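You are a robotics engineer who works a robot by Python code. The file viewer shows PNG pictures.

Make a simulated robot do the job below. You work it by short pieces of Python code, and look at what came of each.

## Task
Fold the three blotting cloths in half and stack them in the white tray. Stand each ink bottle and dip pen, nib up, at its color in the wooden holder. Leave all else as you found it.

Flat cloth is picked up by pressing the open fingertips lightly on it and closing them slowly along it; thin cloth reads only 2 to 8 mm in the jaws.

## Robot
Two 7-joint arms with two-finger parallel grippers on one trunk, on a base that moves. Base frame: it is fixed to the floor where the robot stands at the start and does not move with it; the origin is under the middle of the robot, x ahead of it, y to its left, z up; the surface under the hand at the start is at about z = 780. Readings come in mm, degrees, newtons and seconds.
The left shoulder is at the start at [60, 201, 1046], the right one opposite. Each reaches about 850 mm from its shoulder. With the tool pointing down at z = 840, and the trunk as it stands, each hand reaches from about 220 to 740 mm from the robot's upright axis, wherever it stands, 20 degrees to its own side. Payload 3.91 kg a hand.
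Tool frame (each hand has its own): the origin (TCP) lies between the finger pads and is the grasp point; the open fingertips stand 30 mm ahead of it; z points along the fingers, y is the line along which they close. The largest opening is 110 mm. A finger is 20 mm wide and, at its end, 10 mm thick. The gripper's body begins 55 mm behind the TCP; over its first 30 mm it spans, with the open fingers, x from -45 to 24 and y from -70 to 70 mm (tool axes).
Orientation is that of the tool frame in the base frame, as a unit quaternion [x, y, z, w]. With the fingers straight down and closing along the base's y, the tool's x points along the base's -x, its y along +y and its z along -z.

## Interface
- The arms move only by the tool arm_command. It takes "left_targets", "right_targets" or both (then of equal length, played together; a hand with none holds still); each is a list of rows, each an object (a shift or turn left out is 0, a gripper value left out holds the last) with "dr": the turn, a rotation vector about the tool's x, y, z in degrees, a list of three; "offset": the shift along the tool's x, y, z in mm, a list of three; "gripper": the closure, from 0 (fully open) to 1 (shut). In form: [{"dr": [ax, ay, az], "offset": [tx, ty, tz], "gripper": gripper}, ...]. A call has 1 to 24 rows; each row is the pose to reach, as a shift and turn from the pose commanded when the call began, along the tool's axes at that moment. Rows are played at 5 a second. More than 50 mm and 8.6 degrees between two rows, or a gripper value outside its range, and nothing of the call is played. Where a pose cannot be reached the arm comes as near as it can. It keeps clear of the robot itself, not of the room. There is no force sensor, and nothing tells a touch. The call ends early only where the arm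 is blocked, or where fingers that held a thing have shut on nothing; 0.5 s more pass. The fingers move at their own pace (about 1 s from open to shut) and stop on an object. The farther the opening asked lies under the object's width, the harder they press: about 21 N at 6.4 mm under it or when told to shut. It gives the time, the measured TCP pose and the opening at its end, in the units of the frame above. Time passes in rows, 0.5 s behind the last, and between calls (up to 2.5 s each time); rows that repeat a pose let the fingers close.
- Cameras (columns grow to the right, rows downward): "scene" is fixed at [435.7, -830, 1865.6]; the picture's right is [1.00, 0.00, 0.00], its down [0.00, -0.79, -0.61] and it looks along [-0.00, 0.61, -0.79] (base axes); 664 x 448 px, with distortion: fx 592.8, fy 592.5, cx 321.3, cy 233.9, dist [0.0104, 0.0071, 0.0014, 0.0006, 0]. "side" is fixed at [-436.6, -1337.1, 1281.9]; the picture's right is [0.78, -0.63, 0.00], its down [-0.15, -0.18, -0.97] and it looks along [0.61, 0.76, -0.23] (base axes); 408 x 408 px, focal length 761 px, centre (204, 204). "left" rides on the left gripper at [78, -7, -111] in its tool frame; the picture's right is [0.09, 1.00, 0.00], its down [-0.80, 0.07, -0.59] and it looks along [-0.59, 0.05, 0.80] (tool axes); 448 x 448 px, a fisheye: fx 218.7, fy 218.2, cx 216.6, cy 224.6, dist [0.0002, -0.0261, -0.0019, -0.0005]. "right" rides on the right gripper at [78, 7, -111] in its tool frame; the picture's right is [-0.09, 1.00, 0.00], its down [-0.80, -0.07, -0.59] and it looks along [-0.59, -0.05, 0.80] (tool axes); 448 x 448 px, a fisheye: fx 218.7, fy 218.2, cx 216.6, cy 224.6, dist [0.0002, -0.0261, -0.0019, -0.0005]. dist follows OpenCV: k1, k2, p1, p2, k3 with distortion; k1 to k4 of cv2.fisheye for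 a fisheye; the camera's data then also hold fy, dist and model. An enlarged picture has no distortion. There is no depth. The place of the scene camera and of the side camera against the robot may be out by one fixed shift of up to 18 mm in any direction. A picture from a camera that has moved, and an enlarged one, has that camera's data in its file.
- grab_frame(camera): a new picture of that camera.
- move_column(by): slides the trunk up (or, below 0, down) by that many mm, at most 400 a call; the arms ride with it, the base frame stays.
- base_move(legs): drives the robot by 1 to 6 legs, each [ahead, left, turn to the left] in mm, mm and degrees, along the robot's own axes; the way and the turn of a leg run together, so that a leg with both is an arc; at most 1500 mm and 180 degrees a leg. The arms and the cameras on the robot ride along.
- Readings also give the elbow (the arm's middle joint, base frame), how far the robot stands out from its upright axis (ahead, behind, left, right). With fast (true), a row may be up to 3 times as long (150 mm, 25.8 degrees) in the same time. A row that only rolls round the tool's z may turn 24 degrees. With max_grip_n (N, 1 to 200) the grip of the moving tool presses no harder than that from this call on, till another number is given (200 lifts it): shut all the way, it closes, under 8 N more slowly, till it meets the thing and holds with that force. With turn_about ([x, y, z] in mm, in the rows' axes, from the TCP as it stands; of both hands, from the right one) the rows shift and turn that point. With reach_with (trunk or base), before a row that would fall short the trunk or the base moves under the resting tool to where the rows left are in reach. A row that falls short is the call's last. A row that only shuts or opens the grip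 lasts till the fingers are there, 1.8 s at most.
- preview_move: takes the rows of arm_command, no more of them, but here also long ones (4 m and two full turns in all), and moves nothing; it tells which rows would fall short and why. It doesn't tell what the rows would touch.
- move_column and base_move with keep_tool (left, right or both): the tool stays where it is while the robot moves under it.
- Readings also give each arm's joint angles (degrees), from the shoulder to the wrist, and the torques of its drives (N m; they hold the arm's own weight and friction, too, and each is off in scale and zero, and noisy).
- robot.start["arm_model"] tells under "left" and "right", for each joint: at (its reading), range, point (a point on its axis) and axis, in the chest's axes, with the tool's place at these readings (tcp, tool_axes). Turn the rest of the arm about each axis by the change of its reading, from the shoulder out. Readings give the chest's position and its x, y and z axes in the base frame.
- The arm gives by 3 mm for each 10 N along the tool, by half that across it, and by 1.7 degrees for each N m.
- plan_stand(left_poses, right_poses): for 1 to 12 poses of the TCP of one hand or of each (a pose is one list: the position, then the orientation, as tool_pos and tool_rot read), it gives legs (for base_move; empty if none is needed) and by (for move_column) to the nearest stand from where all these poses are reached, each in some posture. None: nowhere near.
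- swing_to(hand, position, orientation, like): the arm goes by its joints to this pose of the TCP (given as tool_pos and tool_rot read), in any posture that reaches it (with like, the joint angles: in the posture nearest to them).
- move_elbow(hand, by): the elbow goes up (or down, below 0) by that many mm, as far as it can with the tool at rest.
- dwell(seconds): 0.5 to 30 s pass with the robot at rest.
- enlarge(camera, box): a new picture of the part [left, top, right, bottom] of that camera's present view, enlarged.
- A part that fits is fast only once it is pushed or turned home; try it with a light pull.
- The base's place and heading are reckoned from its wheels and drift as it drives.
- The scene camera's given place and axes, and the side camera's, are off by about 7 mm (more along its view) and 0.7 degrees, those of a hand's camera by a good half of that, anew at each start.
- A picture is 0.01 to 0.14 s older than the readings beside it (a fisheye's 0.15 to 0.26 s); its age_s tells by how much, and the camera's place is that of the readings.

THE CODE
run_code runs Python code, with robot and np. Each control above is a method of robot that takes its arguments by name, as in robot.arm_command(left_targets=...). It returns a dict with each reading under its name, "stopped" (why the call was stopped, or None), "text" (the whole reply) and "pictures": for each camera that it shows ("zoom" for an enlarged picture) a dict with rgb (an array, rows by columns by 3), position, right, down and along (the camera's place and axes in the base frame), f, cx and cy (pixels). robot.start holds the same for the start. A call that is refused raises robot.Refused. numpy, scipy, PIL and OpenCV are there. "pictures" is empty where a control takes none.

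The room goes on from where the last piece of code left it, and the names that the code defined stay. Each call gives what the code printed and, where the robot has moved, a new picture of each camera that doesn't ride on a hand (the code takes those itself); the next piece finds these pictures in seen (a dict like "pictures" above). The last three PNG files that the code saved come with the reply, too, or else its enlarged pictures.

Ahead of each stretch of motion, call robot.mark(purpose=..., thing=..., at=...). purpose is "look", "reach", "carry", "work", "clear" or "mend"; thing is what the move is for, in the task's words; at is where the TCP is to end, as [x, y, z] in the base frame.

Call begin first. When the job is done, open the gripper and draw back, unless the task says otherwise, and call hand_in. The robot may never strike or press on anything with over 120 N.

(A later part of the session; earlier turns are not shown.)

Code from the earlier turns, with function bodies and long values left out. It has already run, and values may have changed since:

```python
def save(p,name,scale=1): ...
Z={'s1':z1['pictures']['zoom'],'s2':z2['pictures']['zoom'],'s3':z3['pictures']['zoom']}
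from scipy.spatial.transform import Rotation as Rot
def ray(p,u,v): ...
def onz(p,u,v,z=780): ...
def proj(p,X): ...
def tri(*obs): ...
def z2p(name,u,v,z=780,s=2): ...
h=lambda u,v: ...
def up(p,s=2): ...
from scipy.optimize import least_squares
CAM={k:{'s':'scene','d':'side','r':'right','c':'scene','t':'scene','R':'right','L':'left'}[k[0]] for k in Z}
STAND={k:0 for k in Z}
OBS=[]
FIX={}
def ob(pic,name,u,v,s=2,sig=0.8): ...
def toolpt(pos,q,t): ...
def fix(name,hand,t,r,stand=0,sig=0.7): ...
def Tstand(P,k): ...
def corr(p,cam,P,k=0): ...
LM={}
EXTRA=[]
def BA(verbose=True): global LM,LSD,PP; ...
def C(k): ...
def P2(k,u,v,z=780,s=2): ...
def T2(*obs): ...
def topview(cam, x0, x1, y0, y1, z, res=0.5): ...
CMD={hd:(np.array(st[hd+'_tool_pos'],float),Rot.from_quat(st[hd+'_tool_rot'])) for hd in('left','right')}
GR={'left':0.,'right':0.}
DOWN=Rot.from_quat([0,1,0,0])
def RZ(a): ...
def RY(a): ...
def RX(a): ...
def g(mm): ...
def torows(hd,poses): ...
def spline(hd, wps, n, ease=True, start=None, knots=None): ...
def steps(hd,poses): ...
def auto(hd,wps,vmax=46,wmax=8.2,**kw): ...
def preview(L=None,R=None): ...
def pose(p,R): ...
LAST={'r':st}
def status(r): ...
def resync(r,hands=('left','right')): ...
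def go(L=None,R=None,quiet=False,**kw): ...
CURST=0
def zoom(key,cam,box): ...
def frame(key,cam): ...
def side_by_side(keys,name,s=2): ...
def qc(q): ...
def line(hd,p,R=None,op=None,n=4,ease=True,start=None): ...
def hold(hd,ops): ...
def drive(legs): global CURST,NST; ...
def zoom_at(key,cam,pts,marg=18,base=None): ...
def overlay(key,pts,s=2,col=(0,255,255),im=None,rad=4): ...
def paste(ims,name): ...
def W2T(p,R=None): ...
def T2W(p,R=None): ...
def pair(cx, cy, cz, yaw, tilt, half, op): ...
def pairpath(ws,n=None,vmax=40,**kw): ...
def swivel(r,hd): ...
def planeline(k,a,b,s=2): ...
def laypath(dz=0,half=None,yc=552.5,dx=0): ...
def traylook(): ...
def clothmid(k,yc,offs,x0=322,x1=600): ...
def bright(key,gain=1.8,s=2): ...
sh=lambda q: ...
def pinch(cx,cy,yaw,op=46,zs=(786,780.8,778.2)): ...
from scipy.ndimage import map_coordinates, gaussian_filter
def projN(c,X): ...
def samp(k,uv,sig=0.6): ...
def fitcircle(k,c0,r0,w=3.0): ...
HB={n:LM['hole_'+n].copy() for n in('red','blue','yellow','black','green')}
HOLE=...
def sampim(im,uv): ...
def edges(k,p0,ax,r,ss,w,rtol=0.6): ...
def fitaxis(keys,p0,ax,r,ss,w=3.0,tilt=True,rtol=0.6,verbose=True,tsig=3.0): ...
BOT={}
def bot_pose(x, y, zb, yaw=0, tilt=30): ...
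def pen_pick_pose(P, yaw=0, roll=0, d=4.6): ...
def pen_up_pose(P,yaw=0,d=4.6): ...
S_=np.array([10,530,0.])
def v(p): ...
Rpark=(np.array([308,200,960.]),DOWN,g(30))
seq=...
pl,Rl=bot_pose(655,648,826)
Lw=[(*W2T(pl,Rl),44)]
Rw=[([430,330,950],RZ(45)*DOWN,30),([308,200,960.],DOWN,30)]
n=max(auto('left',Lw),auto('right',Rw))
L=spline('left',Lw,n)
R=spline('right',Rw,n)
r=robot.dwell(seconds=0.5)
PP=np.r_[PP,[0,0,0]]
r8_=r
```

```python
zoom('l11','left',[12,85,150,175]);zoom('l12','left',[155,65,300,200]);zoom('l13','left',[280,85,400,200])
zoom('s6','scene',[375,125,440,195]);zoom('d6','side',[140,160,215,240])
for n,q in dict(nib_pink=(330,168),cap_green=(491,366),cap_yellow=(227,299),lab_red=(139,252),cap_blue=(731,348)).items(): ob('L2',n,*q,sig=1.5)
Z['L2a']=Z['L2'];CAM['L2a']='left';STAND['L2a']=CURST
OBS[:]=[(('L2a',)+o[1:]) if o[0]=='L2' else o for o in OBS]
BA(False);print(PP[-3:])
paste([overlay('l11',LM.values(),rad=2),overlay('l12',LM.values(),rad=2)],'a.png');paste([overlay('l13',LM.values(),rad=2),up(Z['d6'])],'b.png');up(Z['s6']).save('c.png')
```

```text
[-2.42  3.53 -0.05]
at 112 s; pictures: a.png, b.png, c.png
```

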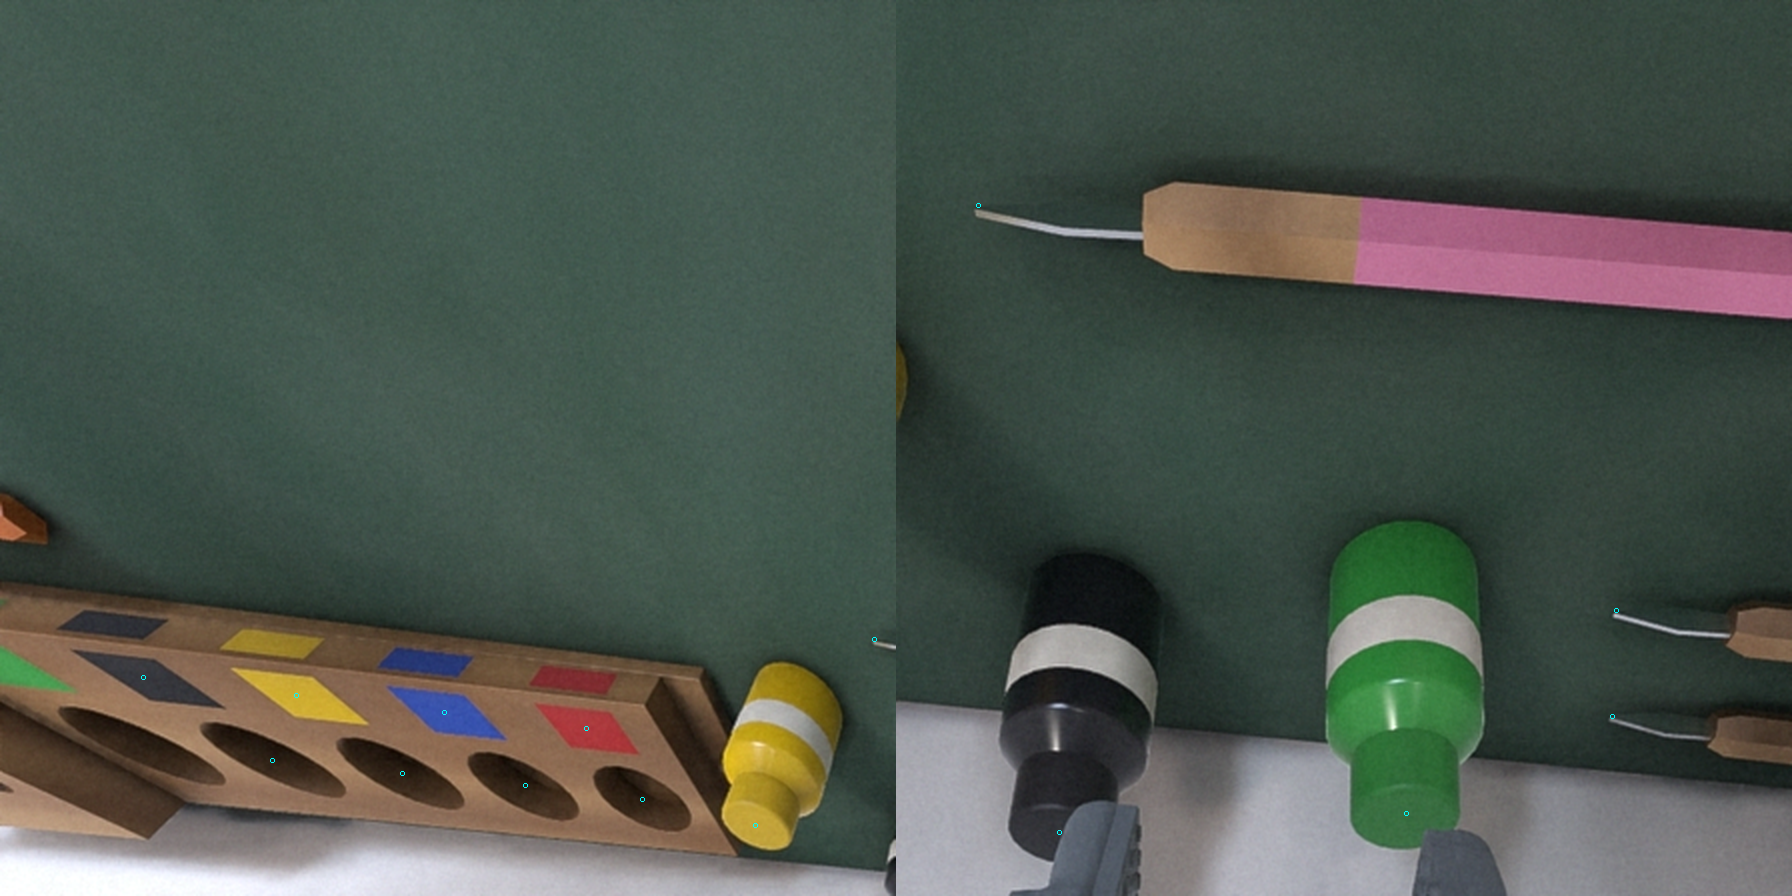

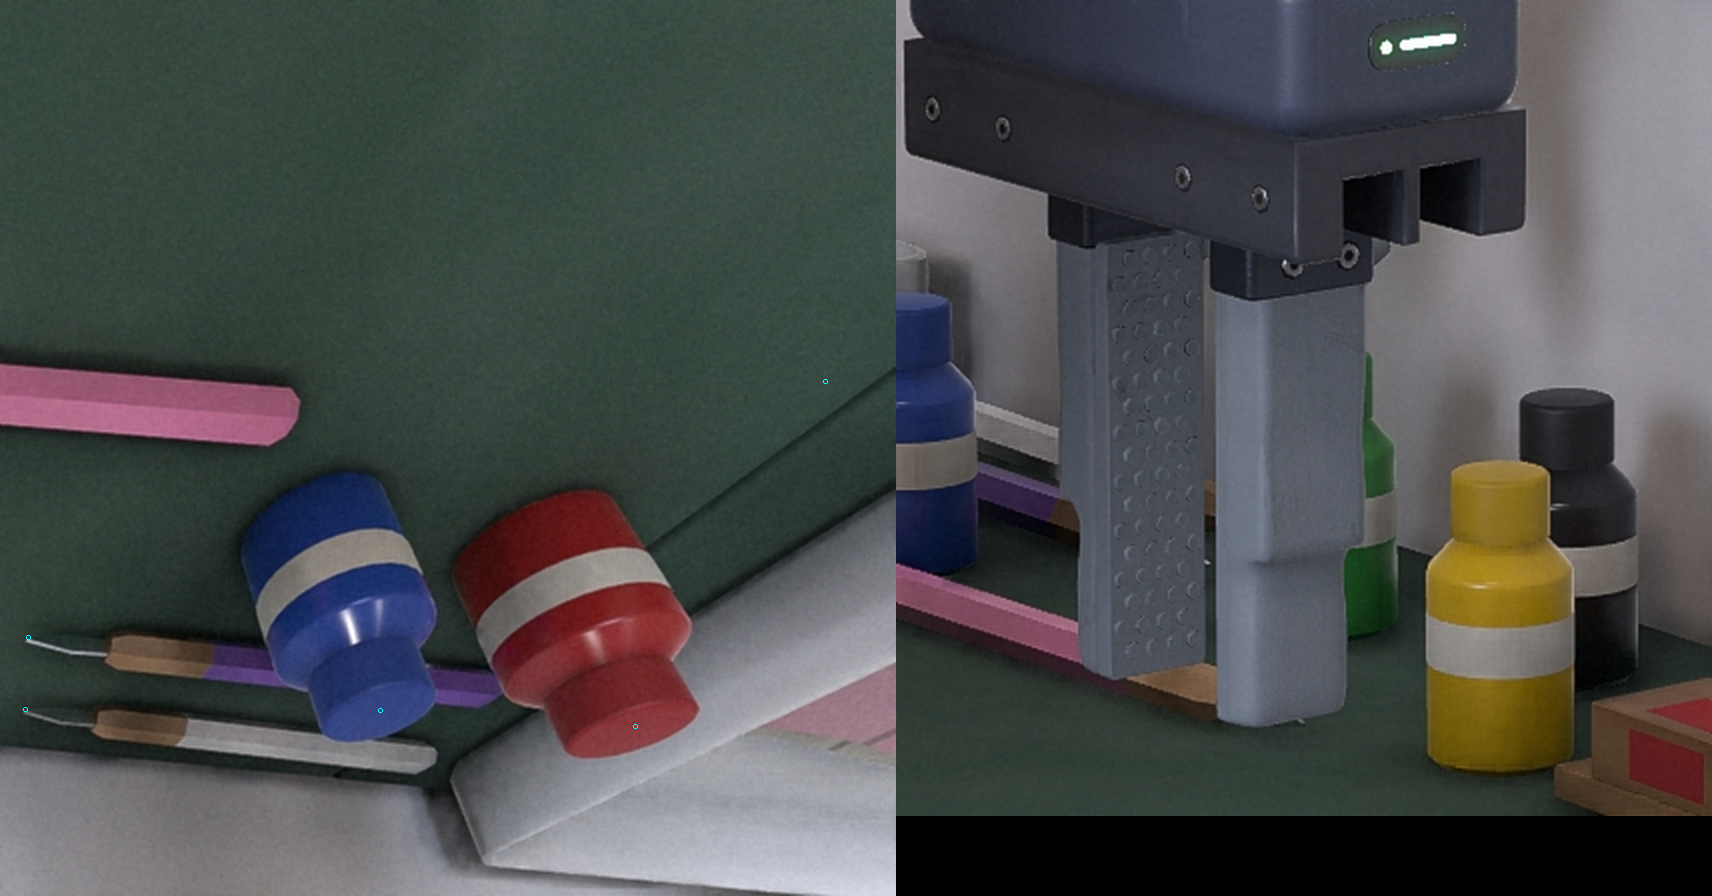

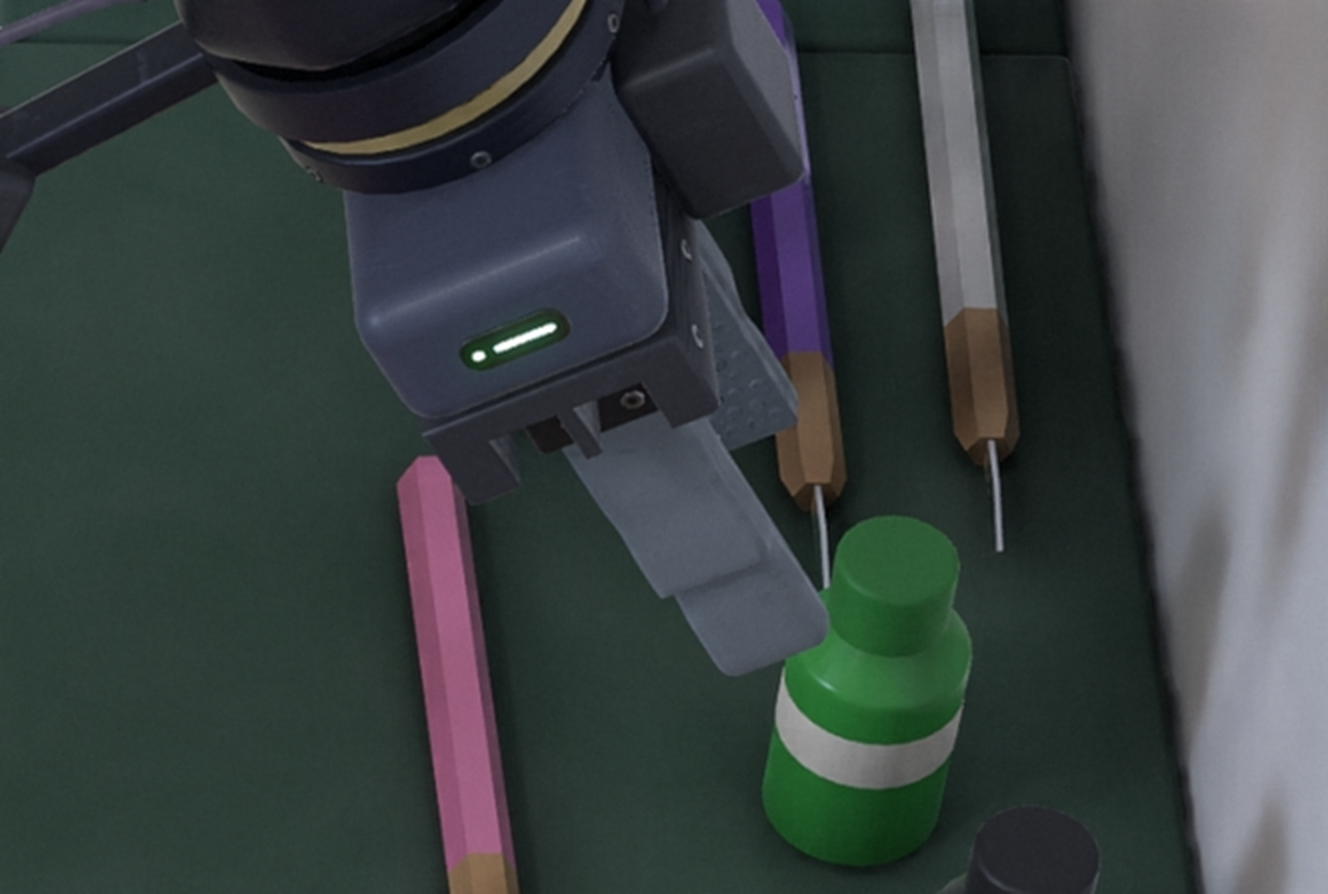

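```python
OBS[:]=[o for o in OBS if o[0]!='L2a']
for n,q in dict(nib_pink=(976,213),nib_purple=(1613,615),nib_white=(1610,719),cap_green=(1405,816)).items(): ob('l12',n,q[0]-896,q[1],sig=1)
for n,q in dict(cap_blue=(380,711),cap_red=(633,728),nib_purple=(26,640),nib_white=(24,711)).items(): ob('l13',n,*q,sig=1)
for n,q in dict(red=[(534,704),(608,708),(641,754),(572,750)],blue=[(386,687),(463,691),(508,739),(433,735)],yellow=[(229,669),(311,673),(370,724),(290,720)],black=[(73,650),(154,655),(226,708),(146,703)]).items(): ob('l11','lab_'+n,*qc(q))
ob('l11','cap_yellow',756,826,sig=1.2)
fix('f4R','right',[0,14.45,30],r8_,stand=4);ob('d6','f4R',1158.5-896,672)
fix('f4L','left',[-9.7,21.85,29.7],r8_,stand=4);ob('s6','f4L',797,424)
ob('s6','nib_white',1000,551);ob('s6','cap_green',896,556)
for k in('r14','l10','r15'): STAND[k]=5
NST=6;PP=np.r_[PP,PP[31:34]+[-.5,-2.3,0]]
OBS[:]=[o for o in OBS if not o[1].startswith('hole_')]
for n in HOLE:
    big=n in HB; zt=805. if big else 829.
    for k in (('s2','r14','l10','l2','r10','r15','r1','l11','d1','d2') if big else ('s3','r5','l2','d2','r14','r15')):
        f=fitcircle(k,[*HOLE[n],zt],18.35 if big else 7.35,2.5)
        if f and f[2]<.28 and abs(2*f[1]-(36.7 if big else 14.7))<.45:
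            u,v=proj(C(k),f[0]); ob(k,'hole_'+n,u,v,s=1,sig=0.7)
EXTRA[:]=[lambda P,X:[(X('hole_'+n)[2]-X('lab_'+n)[2]+.4)/.3 for n in HOLE]]
BA()
for n in LM:
    if n[:3] in('hol','cap','nib'): print(n,LM[n],LSD[n])
for n in FIX: print(n,LM[n]-(Tstand(PP,FIX[n][1])[0]@FIX[n][0]+Tstand(PP,FIX[n][1])[1]))
```

```text
scene [-0.18  0.82 -7.51  0.07  0.09  0.32]
side [-0.36  2.09  4.79 -0.2  -0.15  0.07]
left [-0.87  1.21 -6.05  0.23 -0.28  0.02]
right [-0.45 -0.42 -1.37  0.19  0.43 -0.25]
shift [ 1.01 -6.49 -7.33] cloth z 780.9 +- 0.5 stands [[ 0.29 -2.19 -0.07]
 [ 2.27  3.11  0.03]
 [-0.   -0.    0.  ]
 [-3.02  3.42 -0.06]
 [ 1.65  0.82  0.06]] rms 0.48
  big ('r13', 'p_nr') [2.57 0.88]
cap_black [700.21  69.58 847.12] [0.64 0.72 0.79]
cap_blue [637.47 258.57 847.07] [0.57 0.66 0.67]
cap_green [683.07 143.02 847.28] [0.49 0.61 0.65]
cap_red [635.65 323.47 846.85] [0.58 0.69 0.65]
cap_yellow [641.28  21.24 847.69] [0.53 0.57 0.67]
hole_black [ 674.14 -207.59  805.21] [0.38 0.33 0.55]
hole_blue [ 676.4  -105.59  805.02] [0.44 0.37 0.57]
hole_green [ 673.17 -258.38  805.13] [0.4  0.35 0.58]
hole_orange [ 672.24 -304.2   829.39] [0.37 0.34 0.55]
hole_pink [ 670.04 -411.98  829.32] [0.51 0.39 0.57]
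hole_purple [ 670.79 -376.05  829.35] [0.49 0.42 0.57]
hole_red [677.41 -54.75 805.16] [0.43 0.39 0.56]
hole_white [ 671.59 -340.09  829.27] [0.38 0.33 0.54]
hole_yellow [ 675.13 -156.79  805.3 ] [0.41 0.33 0.56]
nib_orange [ 599.19 -376.01  785.34] [0.52 0.51 0.72]
nib_pink [612.22  58.3  784.77] [0.48 0.46 0.65]
nib_purple [683.36 192.58 785.44] [0.64 0.54 0.7 ]
nib_white [718.82 205.25 785.25] [0.55 0.59 0.67]
f0Ro [-0.35 -0.22 -0.2 ]
f0Lo [ 0.04 -0.14 -0.18]
f0Ri [-0.94  0.51 -0.22]
f0Rj [-0.36 -0.29 -0.07]
f1R [0.05 0.15 0.41]
f1L [0.11 0.08 0.41]
f4R [ 0.26 -0.17  0.05]
f4L [-0.05 -0.24 -0.25]
at 112 s; pictures: none, as the robot has not moved
```

```python
for n in HOLE: HOLE[n]=tuple(LM['hole_'+n][:2])
BXY={'green':(683.2,143.2),'black':(700.4,70.0),'yellow':(641.3,21.3),'blue':(637.6,258.8),'red':(635.8,323.8)}
def mv(hd,wps,n=None,vmax=42,sync=True,quiet=True,check=False,ease=True,**kw):
    w=[(*W2T(p[0],p[1]),p[2] if len(p)>2 else None) for p in wps]
    n=n or auto(hd,w,vmax,ease=ease); ps=spline(hd,w,n,ease=ease)
    if check:
        pv=preview(*((ps[:24],None) if hd=='left' else (None,ps[:24])))
        if 'every row' not in pv: print(pv); raise RuntimeError('preview')
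    r=go(*((ps,None) if hd=='left' else (None,ps)),quiet=True,**kw)
    p=np.array(r[hd+'_tool_pos']); R=Rot.from_quat(r[hd+'_tool_rot'])
    r['err']=p-CMD[hd][0]
    print(' t',r['time'],'n',n,'world',T2W(p),'err',r['err'],'rot',np.degrees((R*CMD[hd][1].inv()).as_rotvec()),'open',r[hd+'_opening'],'q',r[hd+'_joint angles'] if not quiet else '')
    if r['stopped']: raise RuntimeError(r['stopped'])
    if sync: resync(r,[hd])
    return r
def grip(hd,op,**kw):
    r=go(*((hold(hd,[op]),None) if hd=='left' else (None,hold(hd,[op]))),quiet=True,**kw); print(' grip',r[hd+'_opening'],r['stopped']); return r
def wpose(hd,r=None):
    r=r or LAST['r']; return T2W(r[hd+'_tool_pos'],Rot.from_quat(r[hd+'_tool_rot']))
def back(pose,d): return (pose[0]-pose[1].apply([0,0,d]),pose[1])
def mark(purpose,thing,p): robot.mark(purpose=purpose,thing=thing,at=[round(float(x),1) for x in p])
INH={}
def pick_bottle(n,via=()):
    gp=bot_pose(*BXY[n],780); mark('reach',n+' ink bottle',gp[0])
    mv('left',list(via)+[(*back(gp,30),42),(*gp,42)],vmax=42 if via else 16,check=True)
    r=grip('left',0); p,R=wpose('left')
    # bottom centre in the tool frame; the jaws centre it across
    b=R.inv().apply(np.array([*BXY[n],780.])-p); print(' in hand',b); b[1]=0
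    INH['b']=b; INH['a']=R.inv().apply([0,0,1.]); INH['a'][1]=0
    return r
def held_pose(x,y,z,yaw=0):
    R=RZ(yaw)*RY(-30)*DOWN; return np.array([x,y,z])-R.apply(INH['b']),R
def carry_bottle(n,zc=868):
    x0,y0=BXY[n]; x1,y1=HOLE[n]; mark('carry',n+' ink bottle',held_pose(x1,y1,787)[0])
    return mv('left',[held_pose(x0,y0,812),held_pose((3*x0+x1)/4-4,y0-22,zc-4),held_pose((x0+x1)/2-6,(y0+y1)/2,zc+6),held_pose(x1,y1+14,zc-14),held_pose(x1,y1,830),held_pose(x1,y1,812)],check=True,quiet=False)
def look_bottle(n,show=True):
    p,R=wpose('left'); b=p+R.apply(INH['b']); a=R.apply(INH['a'])
    pts=[b+[0,0,45],b,np.array([*HOLE[n],800])]
    zoom_at('hs','scene',pts,16);zoom_at('hd','side',pts,14);zoom_at('hl','left',pts,30)
    q,ax=fitaxis(['hs','hd','hl'],b,a,17.1,np.arange(4,39,2.),w=3)
    q2,ax2=fitaxis(['hs','hd'],b,a,17.1,np.arange(4,39,2.),w=3,verbose=False)
    print(' expected',b,'seen',q,np.degrees(ax[:2]),'fixed cams',q2,np.degrees(ax2[:2]),'hole',np.array(HOLE[n]))
    f=fitcircle('hl',[*HOLE[n],805.2],18.35,2.5); print(' hole in hand cam',f)
    if show: paste([up(Z['hs'],1),up(Z['hd'],1),up(Z['hl'],1)],'a.png')
    return q,ax
r=pick_bottle('green')
if 18<r['left_opening']<25:
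    carry_bottle('green'); q,ax=look_bottle('green')
```

```text
t 113.7 n 7 world [672.12 143.15 862.6 ] err [-0.08 -0.05  0.12] rot [-0.14  0.2   0.02] open 43.7 q 
 grip 21.4 None
 in hand [31.76  0.45 77.31]
 t 119.1 n 17 world [ 662.41 -258.04  894.  ] err [ 0.4   0.33 -0.83] rot [ 0.33 -0.27  0.03] open 21.4 q [-47.1, 82.8, -38.8, 42.9, 5.3, 46.0, 36.0]
    hs 18 dia 34.00 res med -0.02 mad 0.09
    hd 18 dia 33.30 res med -0.02 mad 0.12
    hl 18 dia 33.70 res med -0.00 mad 0.02
 expected [ 673.96 -257.56  811.22] seen [ 673.41 -257.63  811.23] [ 0.28 -0.93] fixed cams [ 673.35 -257.73  811.23] [ 0.17 -0.88] hole [ 673.17 -258.38]
 hole in hand cam (array([ 674.31, -257.57,  805.2 ]), np.float64(18.613425342054004), np.float64(0.1890754346347272))
at 119 s; pictures: scene, side, a.png
```

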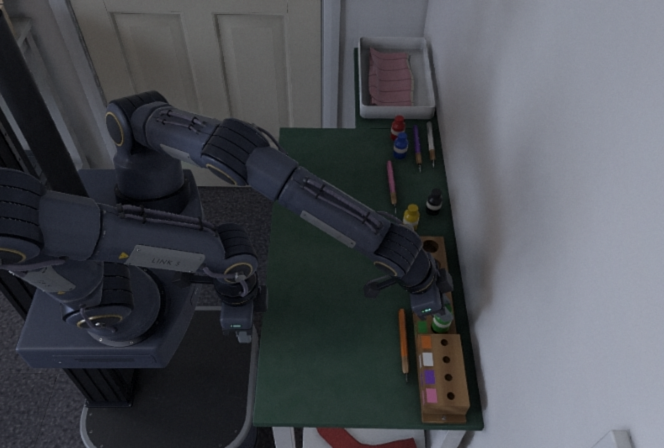

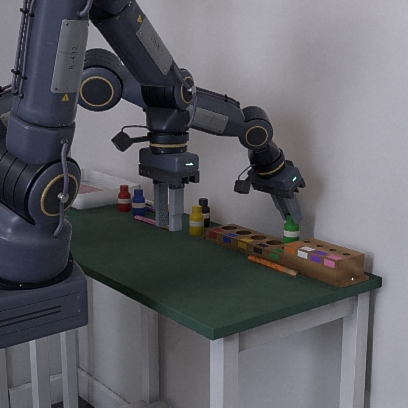

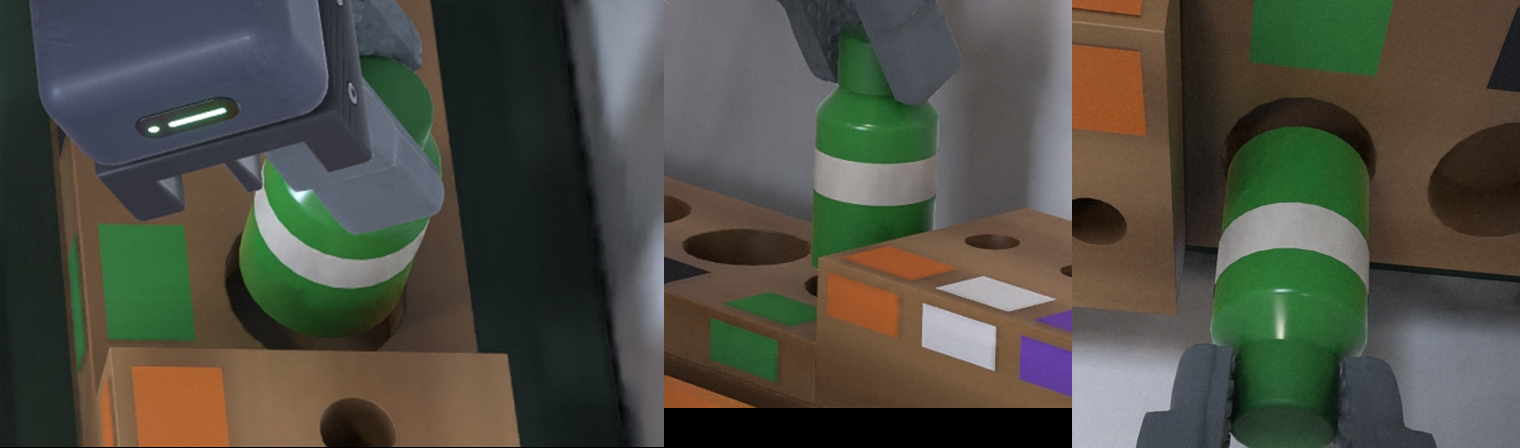

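```python
def lower(hd,d,zs,dR=None):
    # shift sideways by d (world) in the first row, then go down by zs
    p0,R0_=CMD[hd]; Rm=Tstand(PP,CURST)[0]; dd=Rm.T@np.array([d[0],d[1],0])
    ps=[(p0+dd-[0,0,z],R0_ if dR is None else dR*R0_,GR[hd]) for z in zs]
    r=go(*((ps,None) if hd=='left' else (None,ps)),quiet=True)
    r['err']=np.array(r[hd+'_tool_pos'])-CMD[hd][0]
    print(' lowered: err',r['err'],'rot',np.degrees((Rot.from_quat(r[hd+'_tool_rot'])*CMD[hd][1].inv()).as_rotvec()),'open',r[hd+'_opening'],r['stopped'],r[hd+'_joint torques']); return r
print(r['left_joint torques'],LAST['r']['left_joint torques'])
r=lower('left',[-.1,-.3],[2,5.5,9,14,19,23,25.2])
p,R=wpose('left');print('bottom',p+R.apply(INH['b']))
q,ax=look_bottle('green')
```

```text
[-5.9, -17.2, 0.43, -5.31, 0.02, -0.59, -0.05] [-5.73, -21.48, -1.72, -5.93, -0.28, -0.58, -0.08]
 lowered: err [-0.4  0.6  2. ] rot [-0.11 -0.11 -0.03] open 21.4 None [-5.51, -18.37, -1.48, -4.74, -0.1, -0.43, -0.03]
bottom [ 673.62 -257.42  788.05]
    hs 18 dia 34.15 res med 0.03 mad 0.07
    hd 18 dia 33.30 res med -0.65 mad 0.75
    hl 18 dia 33.65 res med -0.00 mad 0.05
 expected [ 673.62 -257.42  788.05] seen [ 672.96 -257.38  788.05] [ 0.13 -1.06] fixed cams [ 674.88 -252.78  788.14] [-1.98 -6.25] hole [ 673.17 -258.38]
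 hole in hand cam (array([ 672.39, -258.7 ,  805.2 ]), np.float64(18.46906786939099), np.float64(0.1922502335491174))
at 121 s; pictures: scene, side, a.png
```

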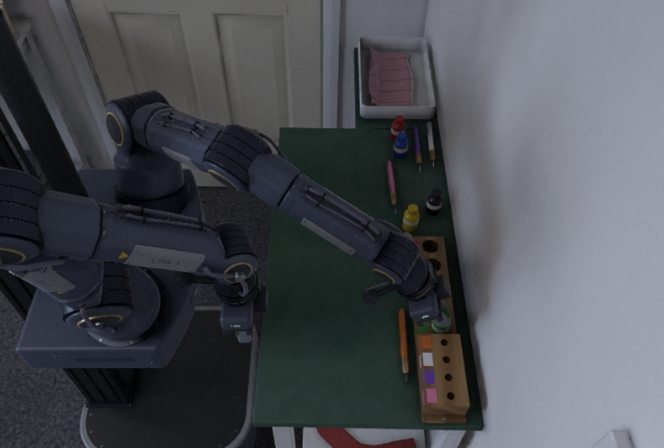

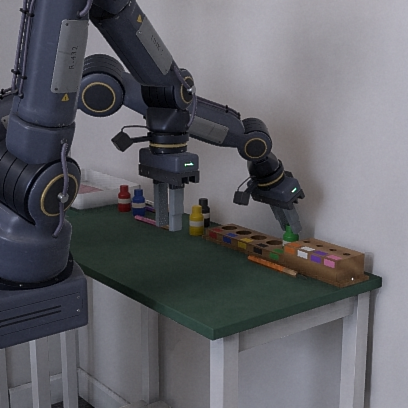

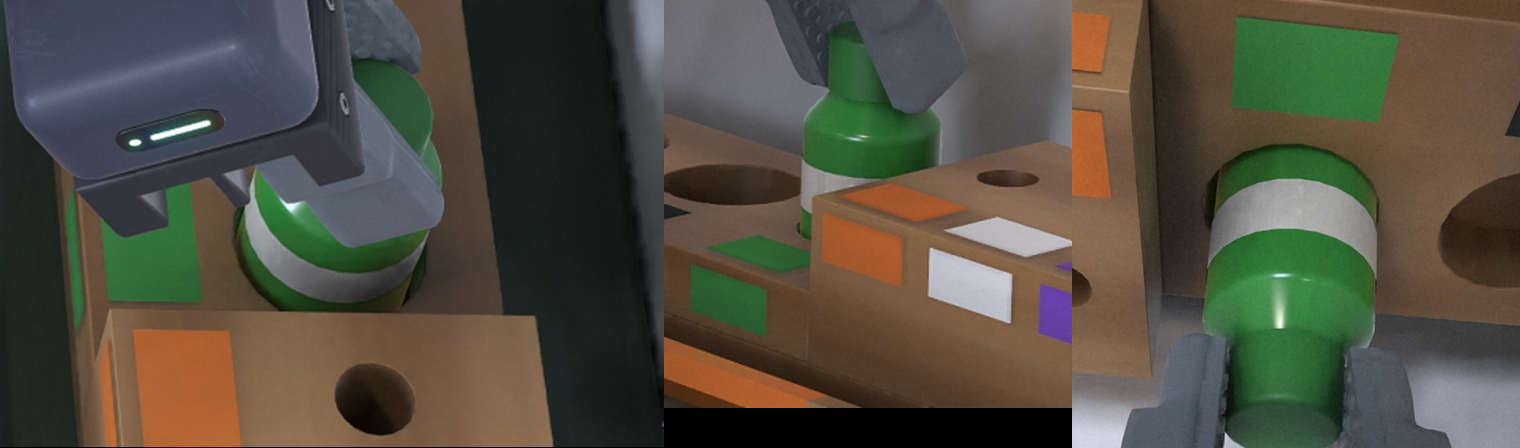

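```python
def release_bottle(n):
    p,R=wpose('left'); mark('clear',n+' ink bottle',p+[-16,0,40])
    grip('left',36)
    return [(p+[-12,0,26],R,38),(p+[-16,30,46],R,42)]
def next_bottle(prev,n):
    via=release_bottle(prev)
    gp=bot_pose(*BXY[n],780); via.append((gp[0]+[-22,-22,50],gp[1],42))
    r=pick_bottle(n,via)
    if not 18<r['left_opening']<25: raise RuntimeError('grip')
    carry_bottle(n); return look_bottle(n)
q,ax=next_bottle('green','black')
```

```text
grip 35.5 None
 t 125.4 n 14 world [689.54  69.63 861.4 ] err [ 0.15 -0.37 -1.08] rot [-0.22 -0.02 -0.12] open 41.7 q 
 grip 21.8 None
 in hand [31.44  0.25 76.31]
 t 129.8 n 13 world [ 663.57 -207.55  892.9 ] err [ 0.35  0.04 -0.9 ] rot [-0.11  0.09 -0.09] open 21.8 q [-44.9, 76.3, -35.6, 54.2, 2.4, 38.7, 32.4]
    hs 18 dia 33.60 res med 0.05 mad 0.10
    hd 18 dia 33.25 res med -0.11 mad 0.25
    hl 18 dia 33.21 res med 0.03 mad 0.10
 expected [ 674.36 -207.72  811.08] seen [ 674.11 -208.76  811.08] [0.74 0.73] fixed cams [ 674.31 -208.42  811.09] [1.05 1.61] hole [ 674.14 -207.59]
 hole in hand cam (array([ 674.52, -207.8 ,  805.2 ]), np.float64(18.502465101585287), np.float64(0.15975081934226942))
at 130 s; pictures: scene, side, a.png
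```

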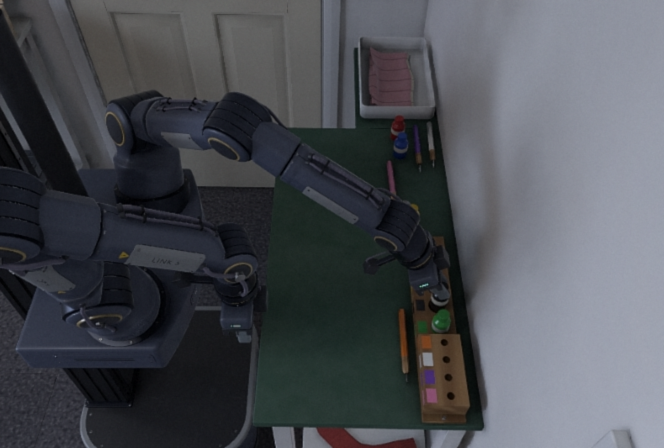

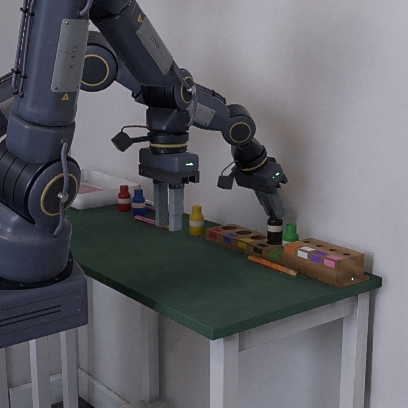

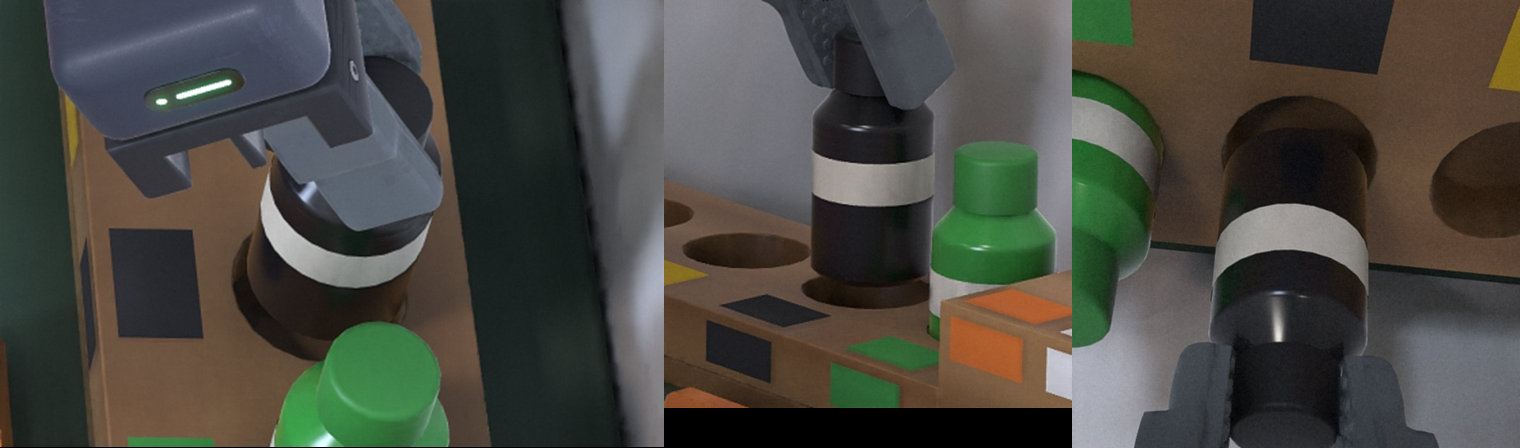

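```python
def seat_bottle(n,d):
    p,R=wpose('left'); zb=(p+R.apply(INH['b']))[2]; D=zb-786.5
    r=lower('left',d,[2,5.5,9,14,19,D-2,D])
    p,R=wpose('left'); b=p+R.apply(INH['b']); print(' bottom',b)
    zoom_at('hl2','left',[b+[0,0,45],b+[0,0,15]],30); up(Z['hl2'],1).save('b.png')
    if b[2]>789.2: raise RuntimeError('not home')
seat_bottle('black',[-.1,.3])
q,ax=next_bottle('black','yellow')
```

```text
lowered: err [0.4  0.3  1.48] rot [ 0.   -0.11  0.  ] open 21.8 None [-5.61, -19.12, -1.52, -4.81, -0.18, -0.34, 0.0]
 bottom [ 674.82 -207.12  788.  ]
 grip 35.9 None
 t 134.9 n 11 world [629.3   22.09 863.1 ] err [-1.    0.79  0.62] rot [-0.09  0.09  0.27] open 41.7 q 
 grip 21.4 None
 in hand [31.11 -0.54 78.55]
 t 138.5 n 10 world [ 662.62 -157.54  895.2 ] err [-0.17 -0.75 -0.38] rot [ 0.25 -0.13 -0.11] open 21.4 q [-43.1, 71.0, -35.5, 63.2, 2.0, 33.1, 27.8]
    hs 18 dia 33.90 res med 0.06 mad 0.06
    hd 18 dia 33.45 res med -0.29 mad 0.29
    hl 18 dia 33.90 res med 0.03 mad 0.03
 expected [ 675.14 -157.2   811.65] seen [ 675.13 -157.92  811.64] [-0.13 -0.33] fixed cams [ 675.46 -157.28  811.65] [-0.    0.25] hole [ 675.13 -156.79]
 hole in hand cam (array([ 672.84, -156.93,  805.2 ]), np.float64(18.14635637093364), np.float64(0.14697141145554404))
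at 139 s; pictures: scene, side, b.png, a.png
```

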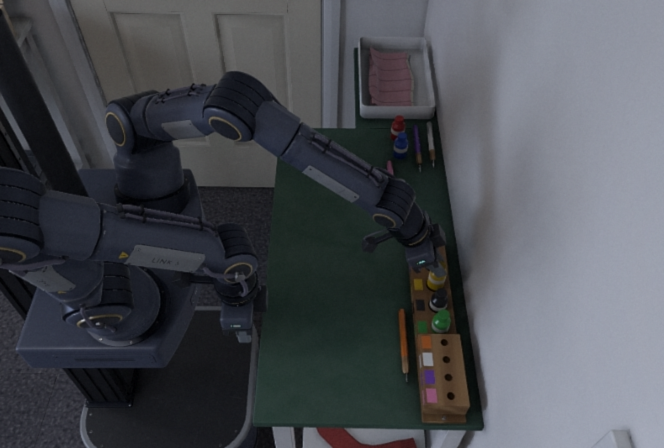

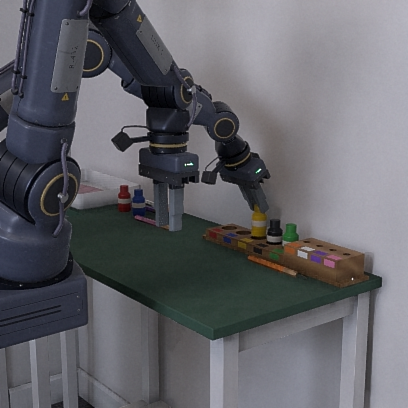

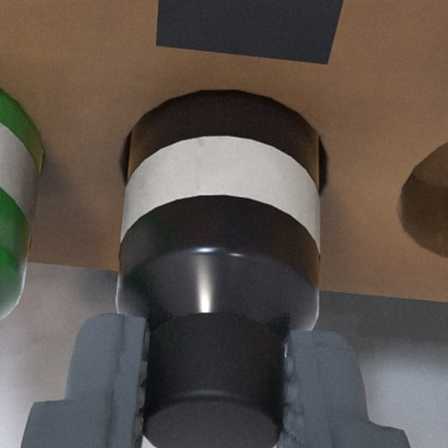

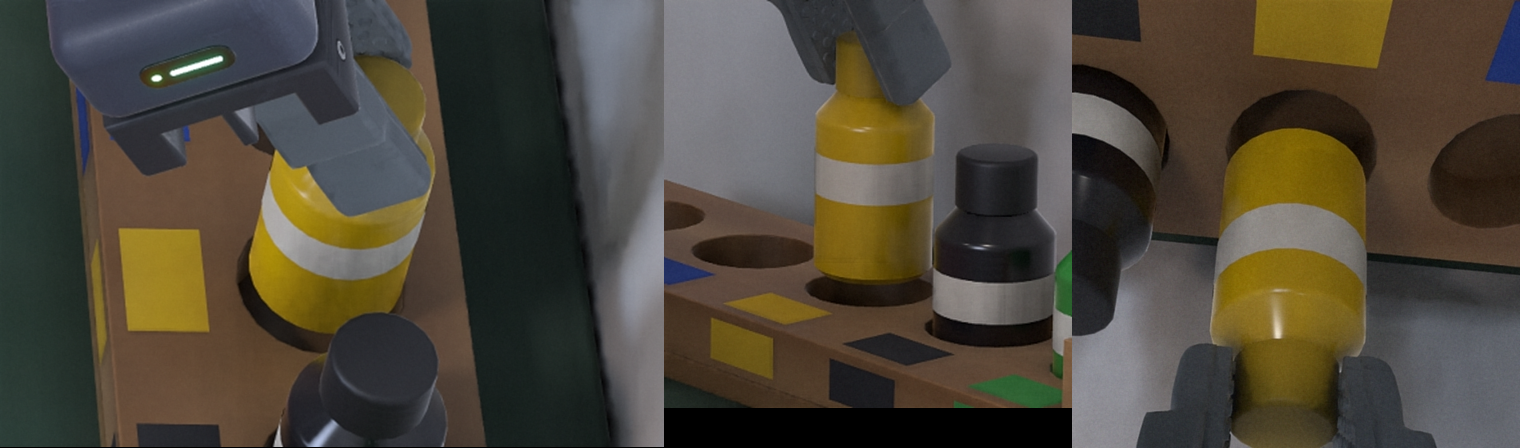

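```python
def carry_bottle(n):
    x0,y0=BXY[n]; x1,y1=HOLE[n]; mark('carry',n+' ink bottle',held_pose(x1,y1,787)[0])
    return mv('left',[held_pose(x0,y0-2,800),held_pose((3*x0+x1)/4,y0-45,835),held_pose((x0+x1)/2+8,(y0+y1)/2,848),held_pose(x1,y1+22,834),held_pose(x1,y1+1,820),held_pose(x1,y1,812)],check=True,quiet=False)
seat_bottle('yellow',[0,.8])
q,ax=next_bottle('yellow','blue')
```

```text
lowered: err [0.2  0.1  1.55] rot [-0.11 -0.14 -0.03] open 21.4 None [-5.44, -17.01, -1.32, -5.27, -0.06, -0.48, 0.0]
 bottom [ 675.55 -156.47  788.08]
 grip 35.5 None
 t 145.1 n 16 world [626.04 259.19 861.7 ] err [-0.56  0.39 -0.78] rot [ 0.14 -0.13 -0.14] open 41.3 q 
 grip 21.8 None
 in hand [31.42 -0.57 76.58]
 t 149.6 n 13 world [ 666.67 -105.65  895.7 ] err [ 1.35 -0.06  1.68] rot [-0.03 -0.02  0.05] open 21.8 q [-37.4, 65.5, -31.0, 68.7, -4.0, 29.3, 26.2]
    hs 18 dia 34.10 res med 0.02 mad 0.05
    hd 18 dia 33.25 res med -0.34 mad 0.34
    hl 18 dia 33.70 res med 0.02 mad 0.05
 expected [ 677.78 -105.68  813.68] seen [ 677.47 -106.67  813.68] [0.32 0.04] fixed cams [ 678.   -105.35  813.71] [-0.1 -1. ] hole [ 676.4  -105.59]
 hole in hand cam (array([ 676.65, -104.78,  805.2 ]), np.float64(18.588551068799894), np.float64(0.17862697511093373))
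at 150 s; pictures: scene, side, b.png, a.png
```

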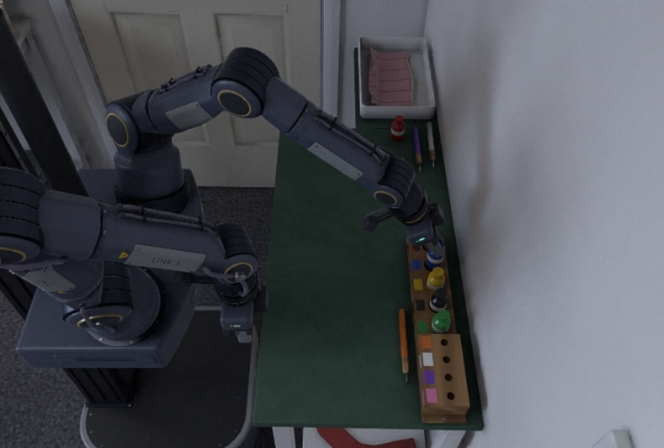

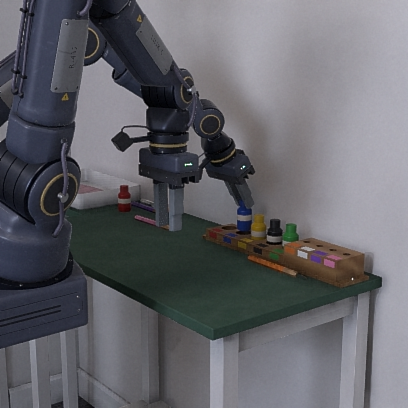

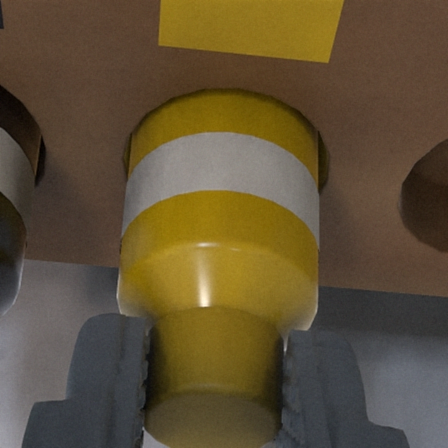

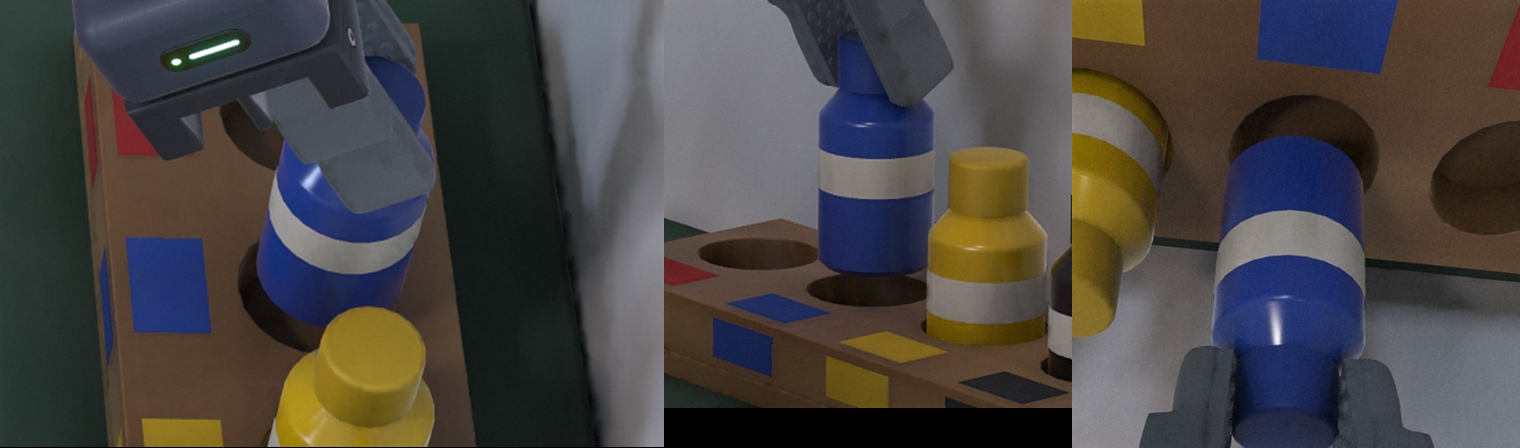

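```python
def now():
    r=robot.grab_frame(camera='side'); return r
t=now(); print({k:v for k,v in t.items() if k not in('pictures','text')})
q,ax=look_bottle('blue')
print(Z['hl']['position'],Z['hl']['age_s'])
```

```text
{'stopped': None, 'taken': ''}
    hs 18 dia 34.10 res med 0.02 mad 0.06
    hd 18 dia 33.25 res med -0.35 mad 0.35
    hl 18 dia 33.70 res med 0.03 mad 0.04
 expected [ 677.78 -105.68  813.68] seen [ 677.45 -106.71  813.68] [0.39 0.16] fixed cams [ 678.07 -105.27  813.71] [-0.23 -1.11] hole [ 676.4  -105.59]
 hole in hand cam (array([ 676.47, -104.74,  805.2 ]), np.float64(18.448203879571267), np.float64(0.16447514633664362))
[ 546.4 -116.6  953.3] 0.243
at 150 s; pictures: a.png
```

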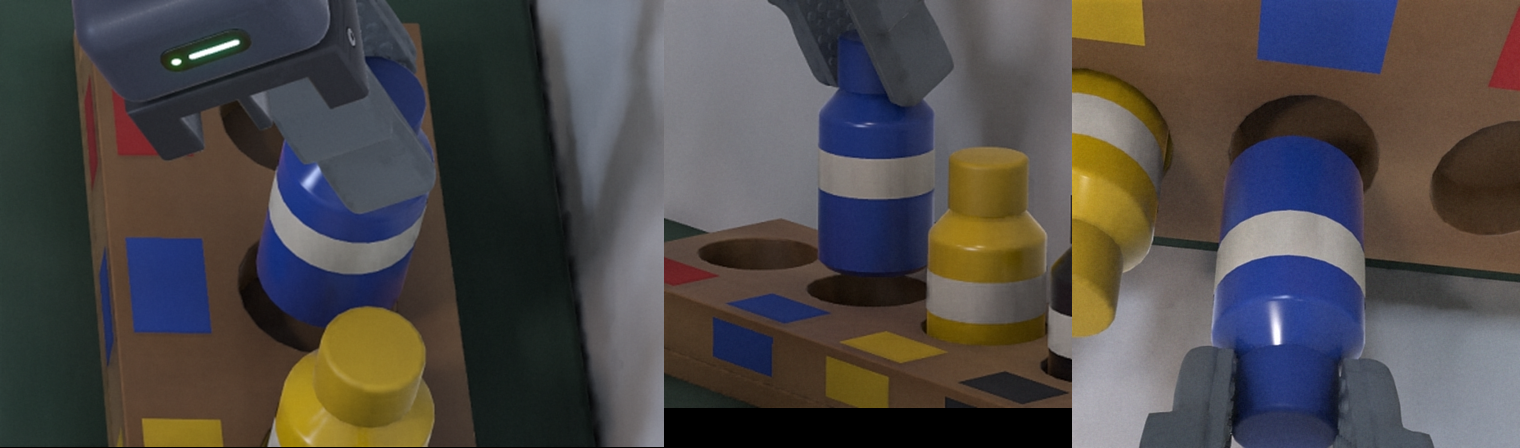

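```python
seat_bottle('blue',[-1.3,1.4])
q,ax=next_bottle('blue','red')
```

```text
lowered: err [-0.4   0.2   1.38] rot [ 0.08 -0.11  0.14] open 21.8 None [-5.77, -15.61, -0.57, -4.73, 0.0, -0.31, 0.04]
 bottom [ 676.24 -103.94  787.9 ]
 grip 35.9 None
 t 156.4 n 16 world [623.8 323.9 860.9] err [-1.    0.09 -1.58] rot [-0.31  0.09  0.22] open 41.7 q 
 grip 21.8 None
 in hand [29.53  0.2  76.51]
 t 161.2 n 14 world [664.22 -54.95 892.5 ] err [-0.5  -0.2  -0.53] rot [ 0.11  0.09 -0.03] open 21.8 q [-32.6, 61.0, -29.0, 74.3, -6.3, 25.4, 22.3]
    hs 18 dia 34.10 res med 0.02 mad 0.03
    hd 18 dia 33.35 res med -0.30 mad 0.32
    hl 18 dia 33.70 res med 0.01 mad 0.02
 expected [676.77 -54.8  811.45] seen [676.35 -55.43 811.45] [ 0.35 -0.33] fixed cams [676.89 -54.19 811.46] [-0.28 -1.49] hole [677.41 -54.75]
 hole in hand cam (array([677.75, -53.59, 805.2 ]), np.float64(18.49417394415322), np.float64(0.14720242609277))
at 161 s; pictures: scene, side, b.png, a.png
```

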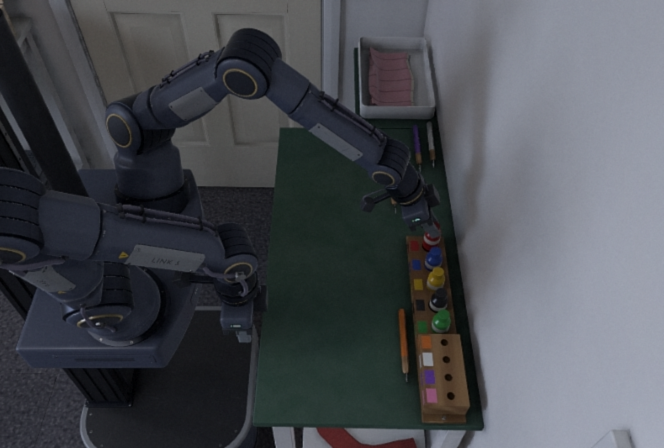

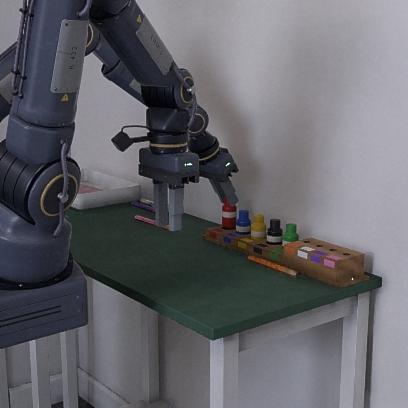

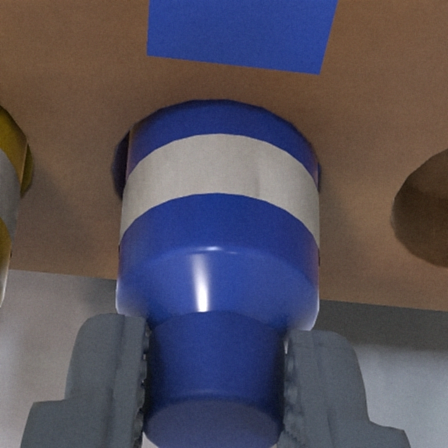

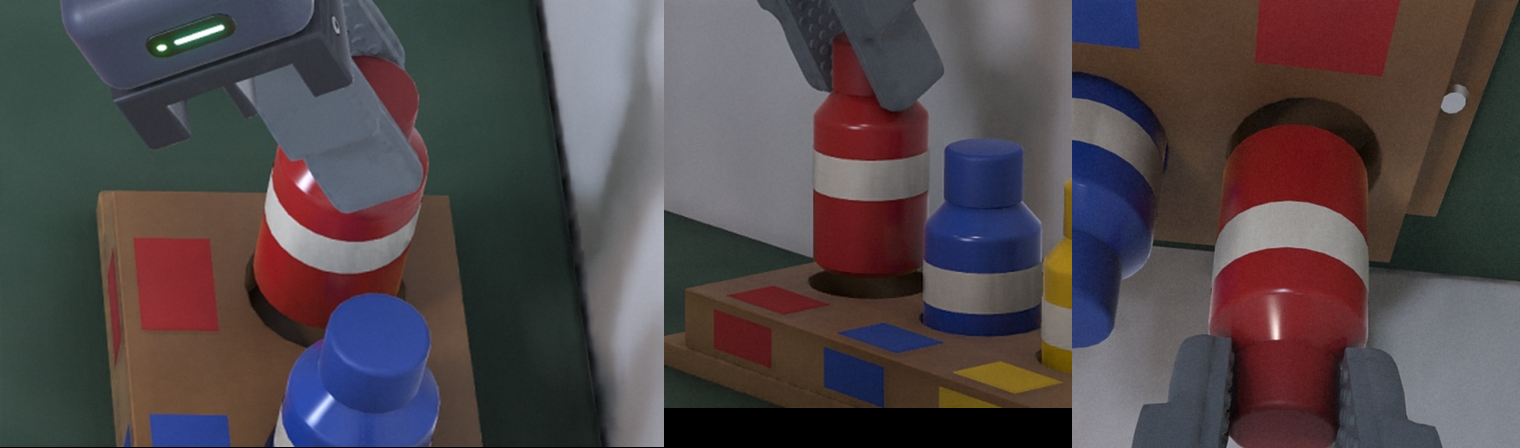

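```python
seat_bottle('red',[.7,.5])
zoom('sp1','scene',[405,112,450,175]);zoom('sp3','scene',[385,300,425,388])
PEN={}
for n,k,b,t in [('purple',['sp1','r8','l7'],(687.1,362.7),(683.4,192.6)),('white',['sp1','r8','l7','l13'],(725.4,375),(718.8,205.3)),('pink',['sb','sb2','l12','l13','l8','l4'],(607.6,227.5),(612.2,58.3)),('orange',['sp3','l2','r12','s3'],(602.7,-205.5),(599.2,-376))]:
    p0=np.array([*b,785.6]); a=np.array([*t,785.6])-p0; a/=np.linalg.norm(a)
    p,ax=fitaxis(k,p0,a,6.0,np.arange(10,132,5.),w=2.0,rtol=0.8,tsig=5)
    PEN[n]=(p,ax); print(n,p,ax*100,'nib',(LM['nib_'+n]-p)@ax, 'off',np.cross(LM['nib_'+n]-p,ax))
up(Z['sp3'],2).save('a.png')
```

```text
lowered: err [-0.2   0.3   1.55] rot [-0.   -0.11 -0.  ] open 21.8 None [-5.81, -14.99, -0.42, -4.67, 0.01, -0.45, 0.01]
 bottom [677.43 -54.   788.08]
    sp1 25 dia 12.90 res med 0.08 mad 0.08
    r8 19 dia 12.80 res med -0.62 mad 0.62
    l7 25 dia 11.80 res med -0.02 mad 0.04
purple [686.97 362.7  785.07] [ -2.09 -99.98  -0.12] nib 170.16012874418476 off [ 0.58 -0.01  0.05]
    sp1 25 dia 12.90 res med 0.04 mad 0.04
    r8 23 dia 12.40 res med -0.36 mad 0.36
    l7 25 dia 11.70 res med 0.61 mad 0.61
    l13 25 dia 11.20 res med -0.07 mad 0.10
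white [725.34 375.   787.27] [ -4.17 -99.91  -0.25] nib 169.88528500710208 off [-1.59  0.07 -0.57]
    sb 14 dia 13.00 res med -0.01 mad 0.01
    sb2 25 dia 13.00 res med -0.02 mad 0.03
    l12 19 dia 11.50 res med -0.05 mad 0.05
    l13 12 dia 11.65 res med -0.05 mad 0.05
    l8 25 dia 11.90 res med -0.01 mad 0.04
    l4 25 dia 12.10 res med 0.16 mad 0.16
pink [607.46 227.5  785.6 ] [  2.49 -99.97  -0.17] nib 169.265942131194 off [-0.55 -0.01 -0.55]
    sp3 25 dia 10.70 res med 0.01 mad 0.04
    l2 25 dia 11.40 res med -0.18 mad 0.26
    r12 23 dia 11.30 res med 0.15 mad 0.15
    s3 25 dia 10.70 res med -0.04 mad 0.06
orange [ 601.2  -205.47  788.  ] [ -1.89 -99.98  -1.1 ] nib 170.5667781008904 off [-0.79  0.03 -1.21]
at 163 s; pictures: scene, side, b.png, a.png
```

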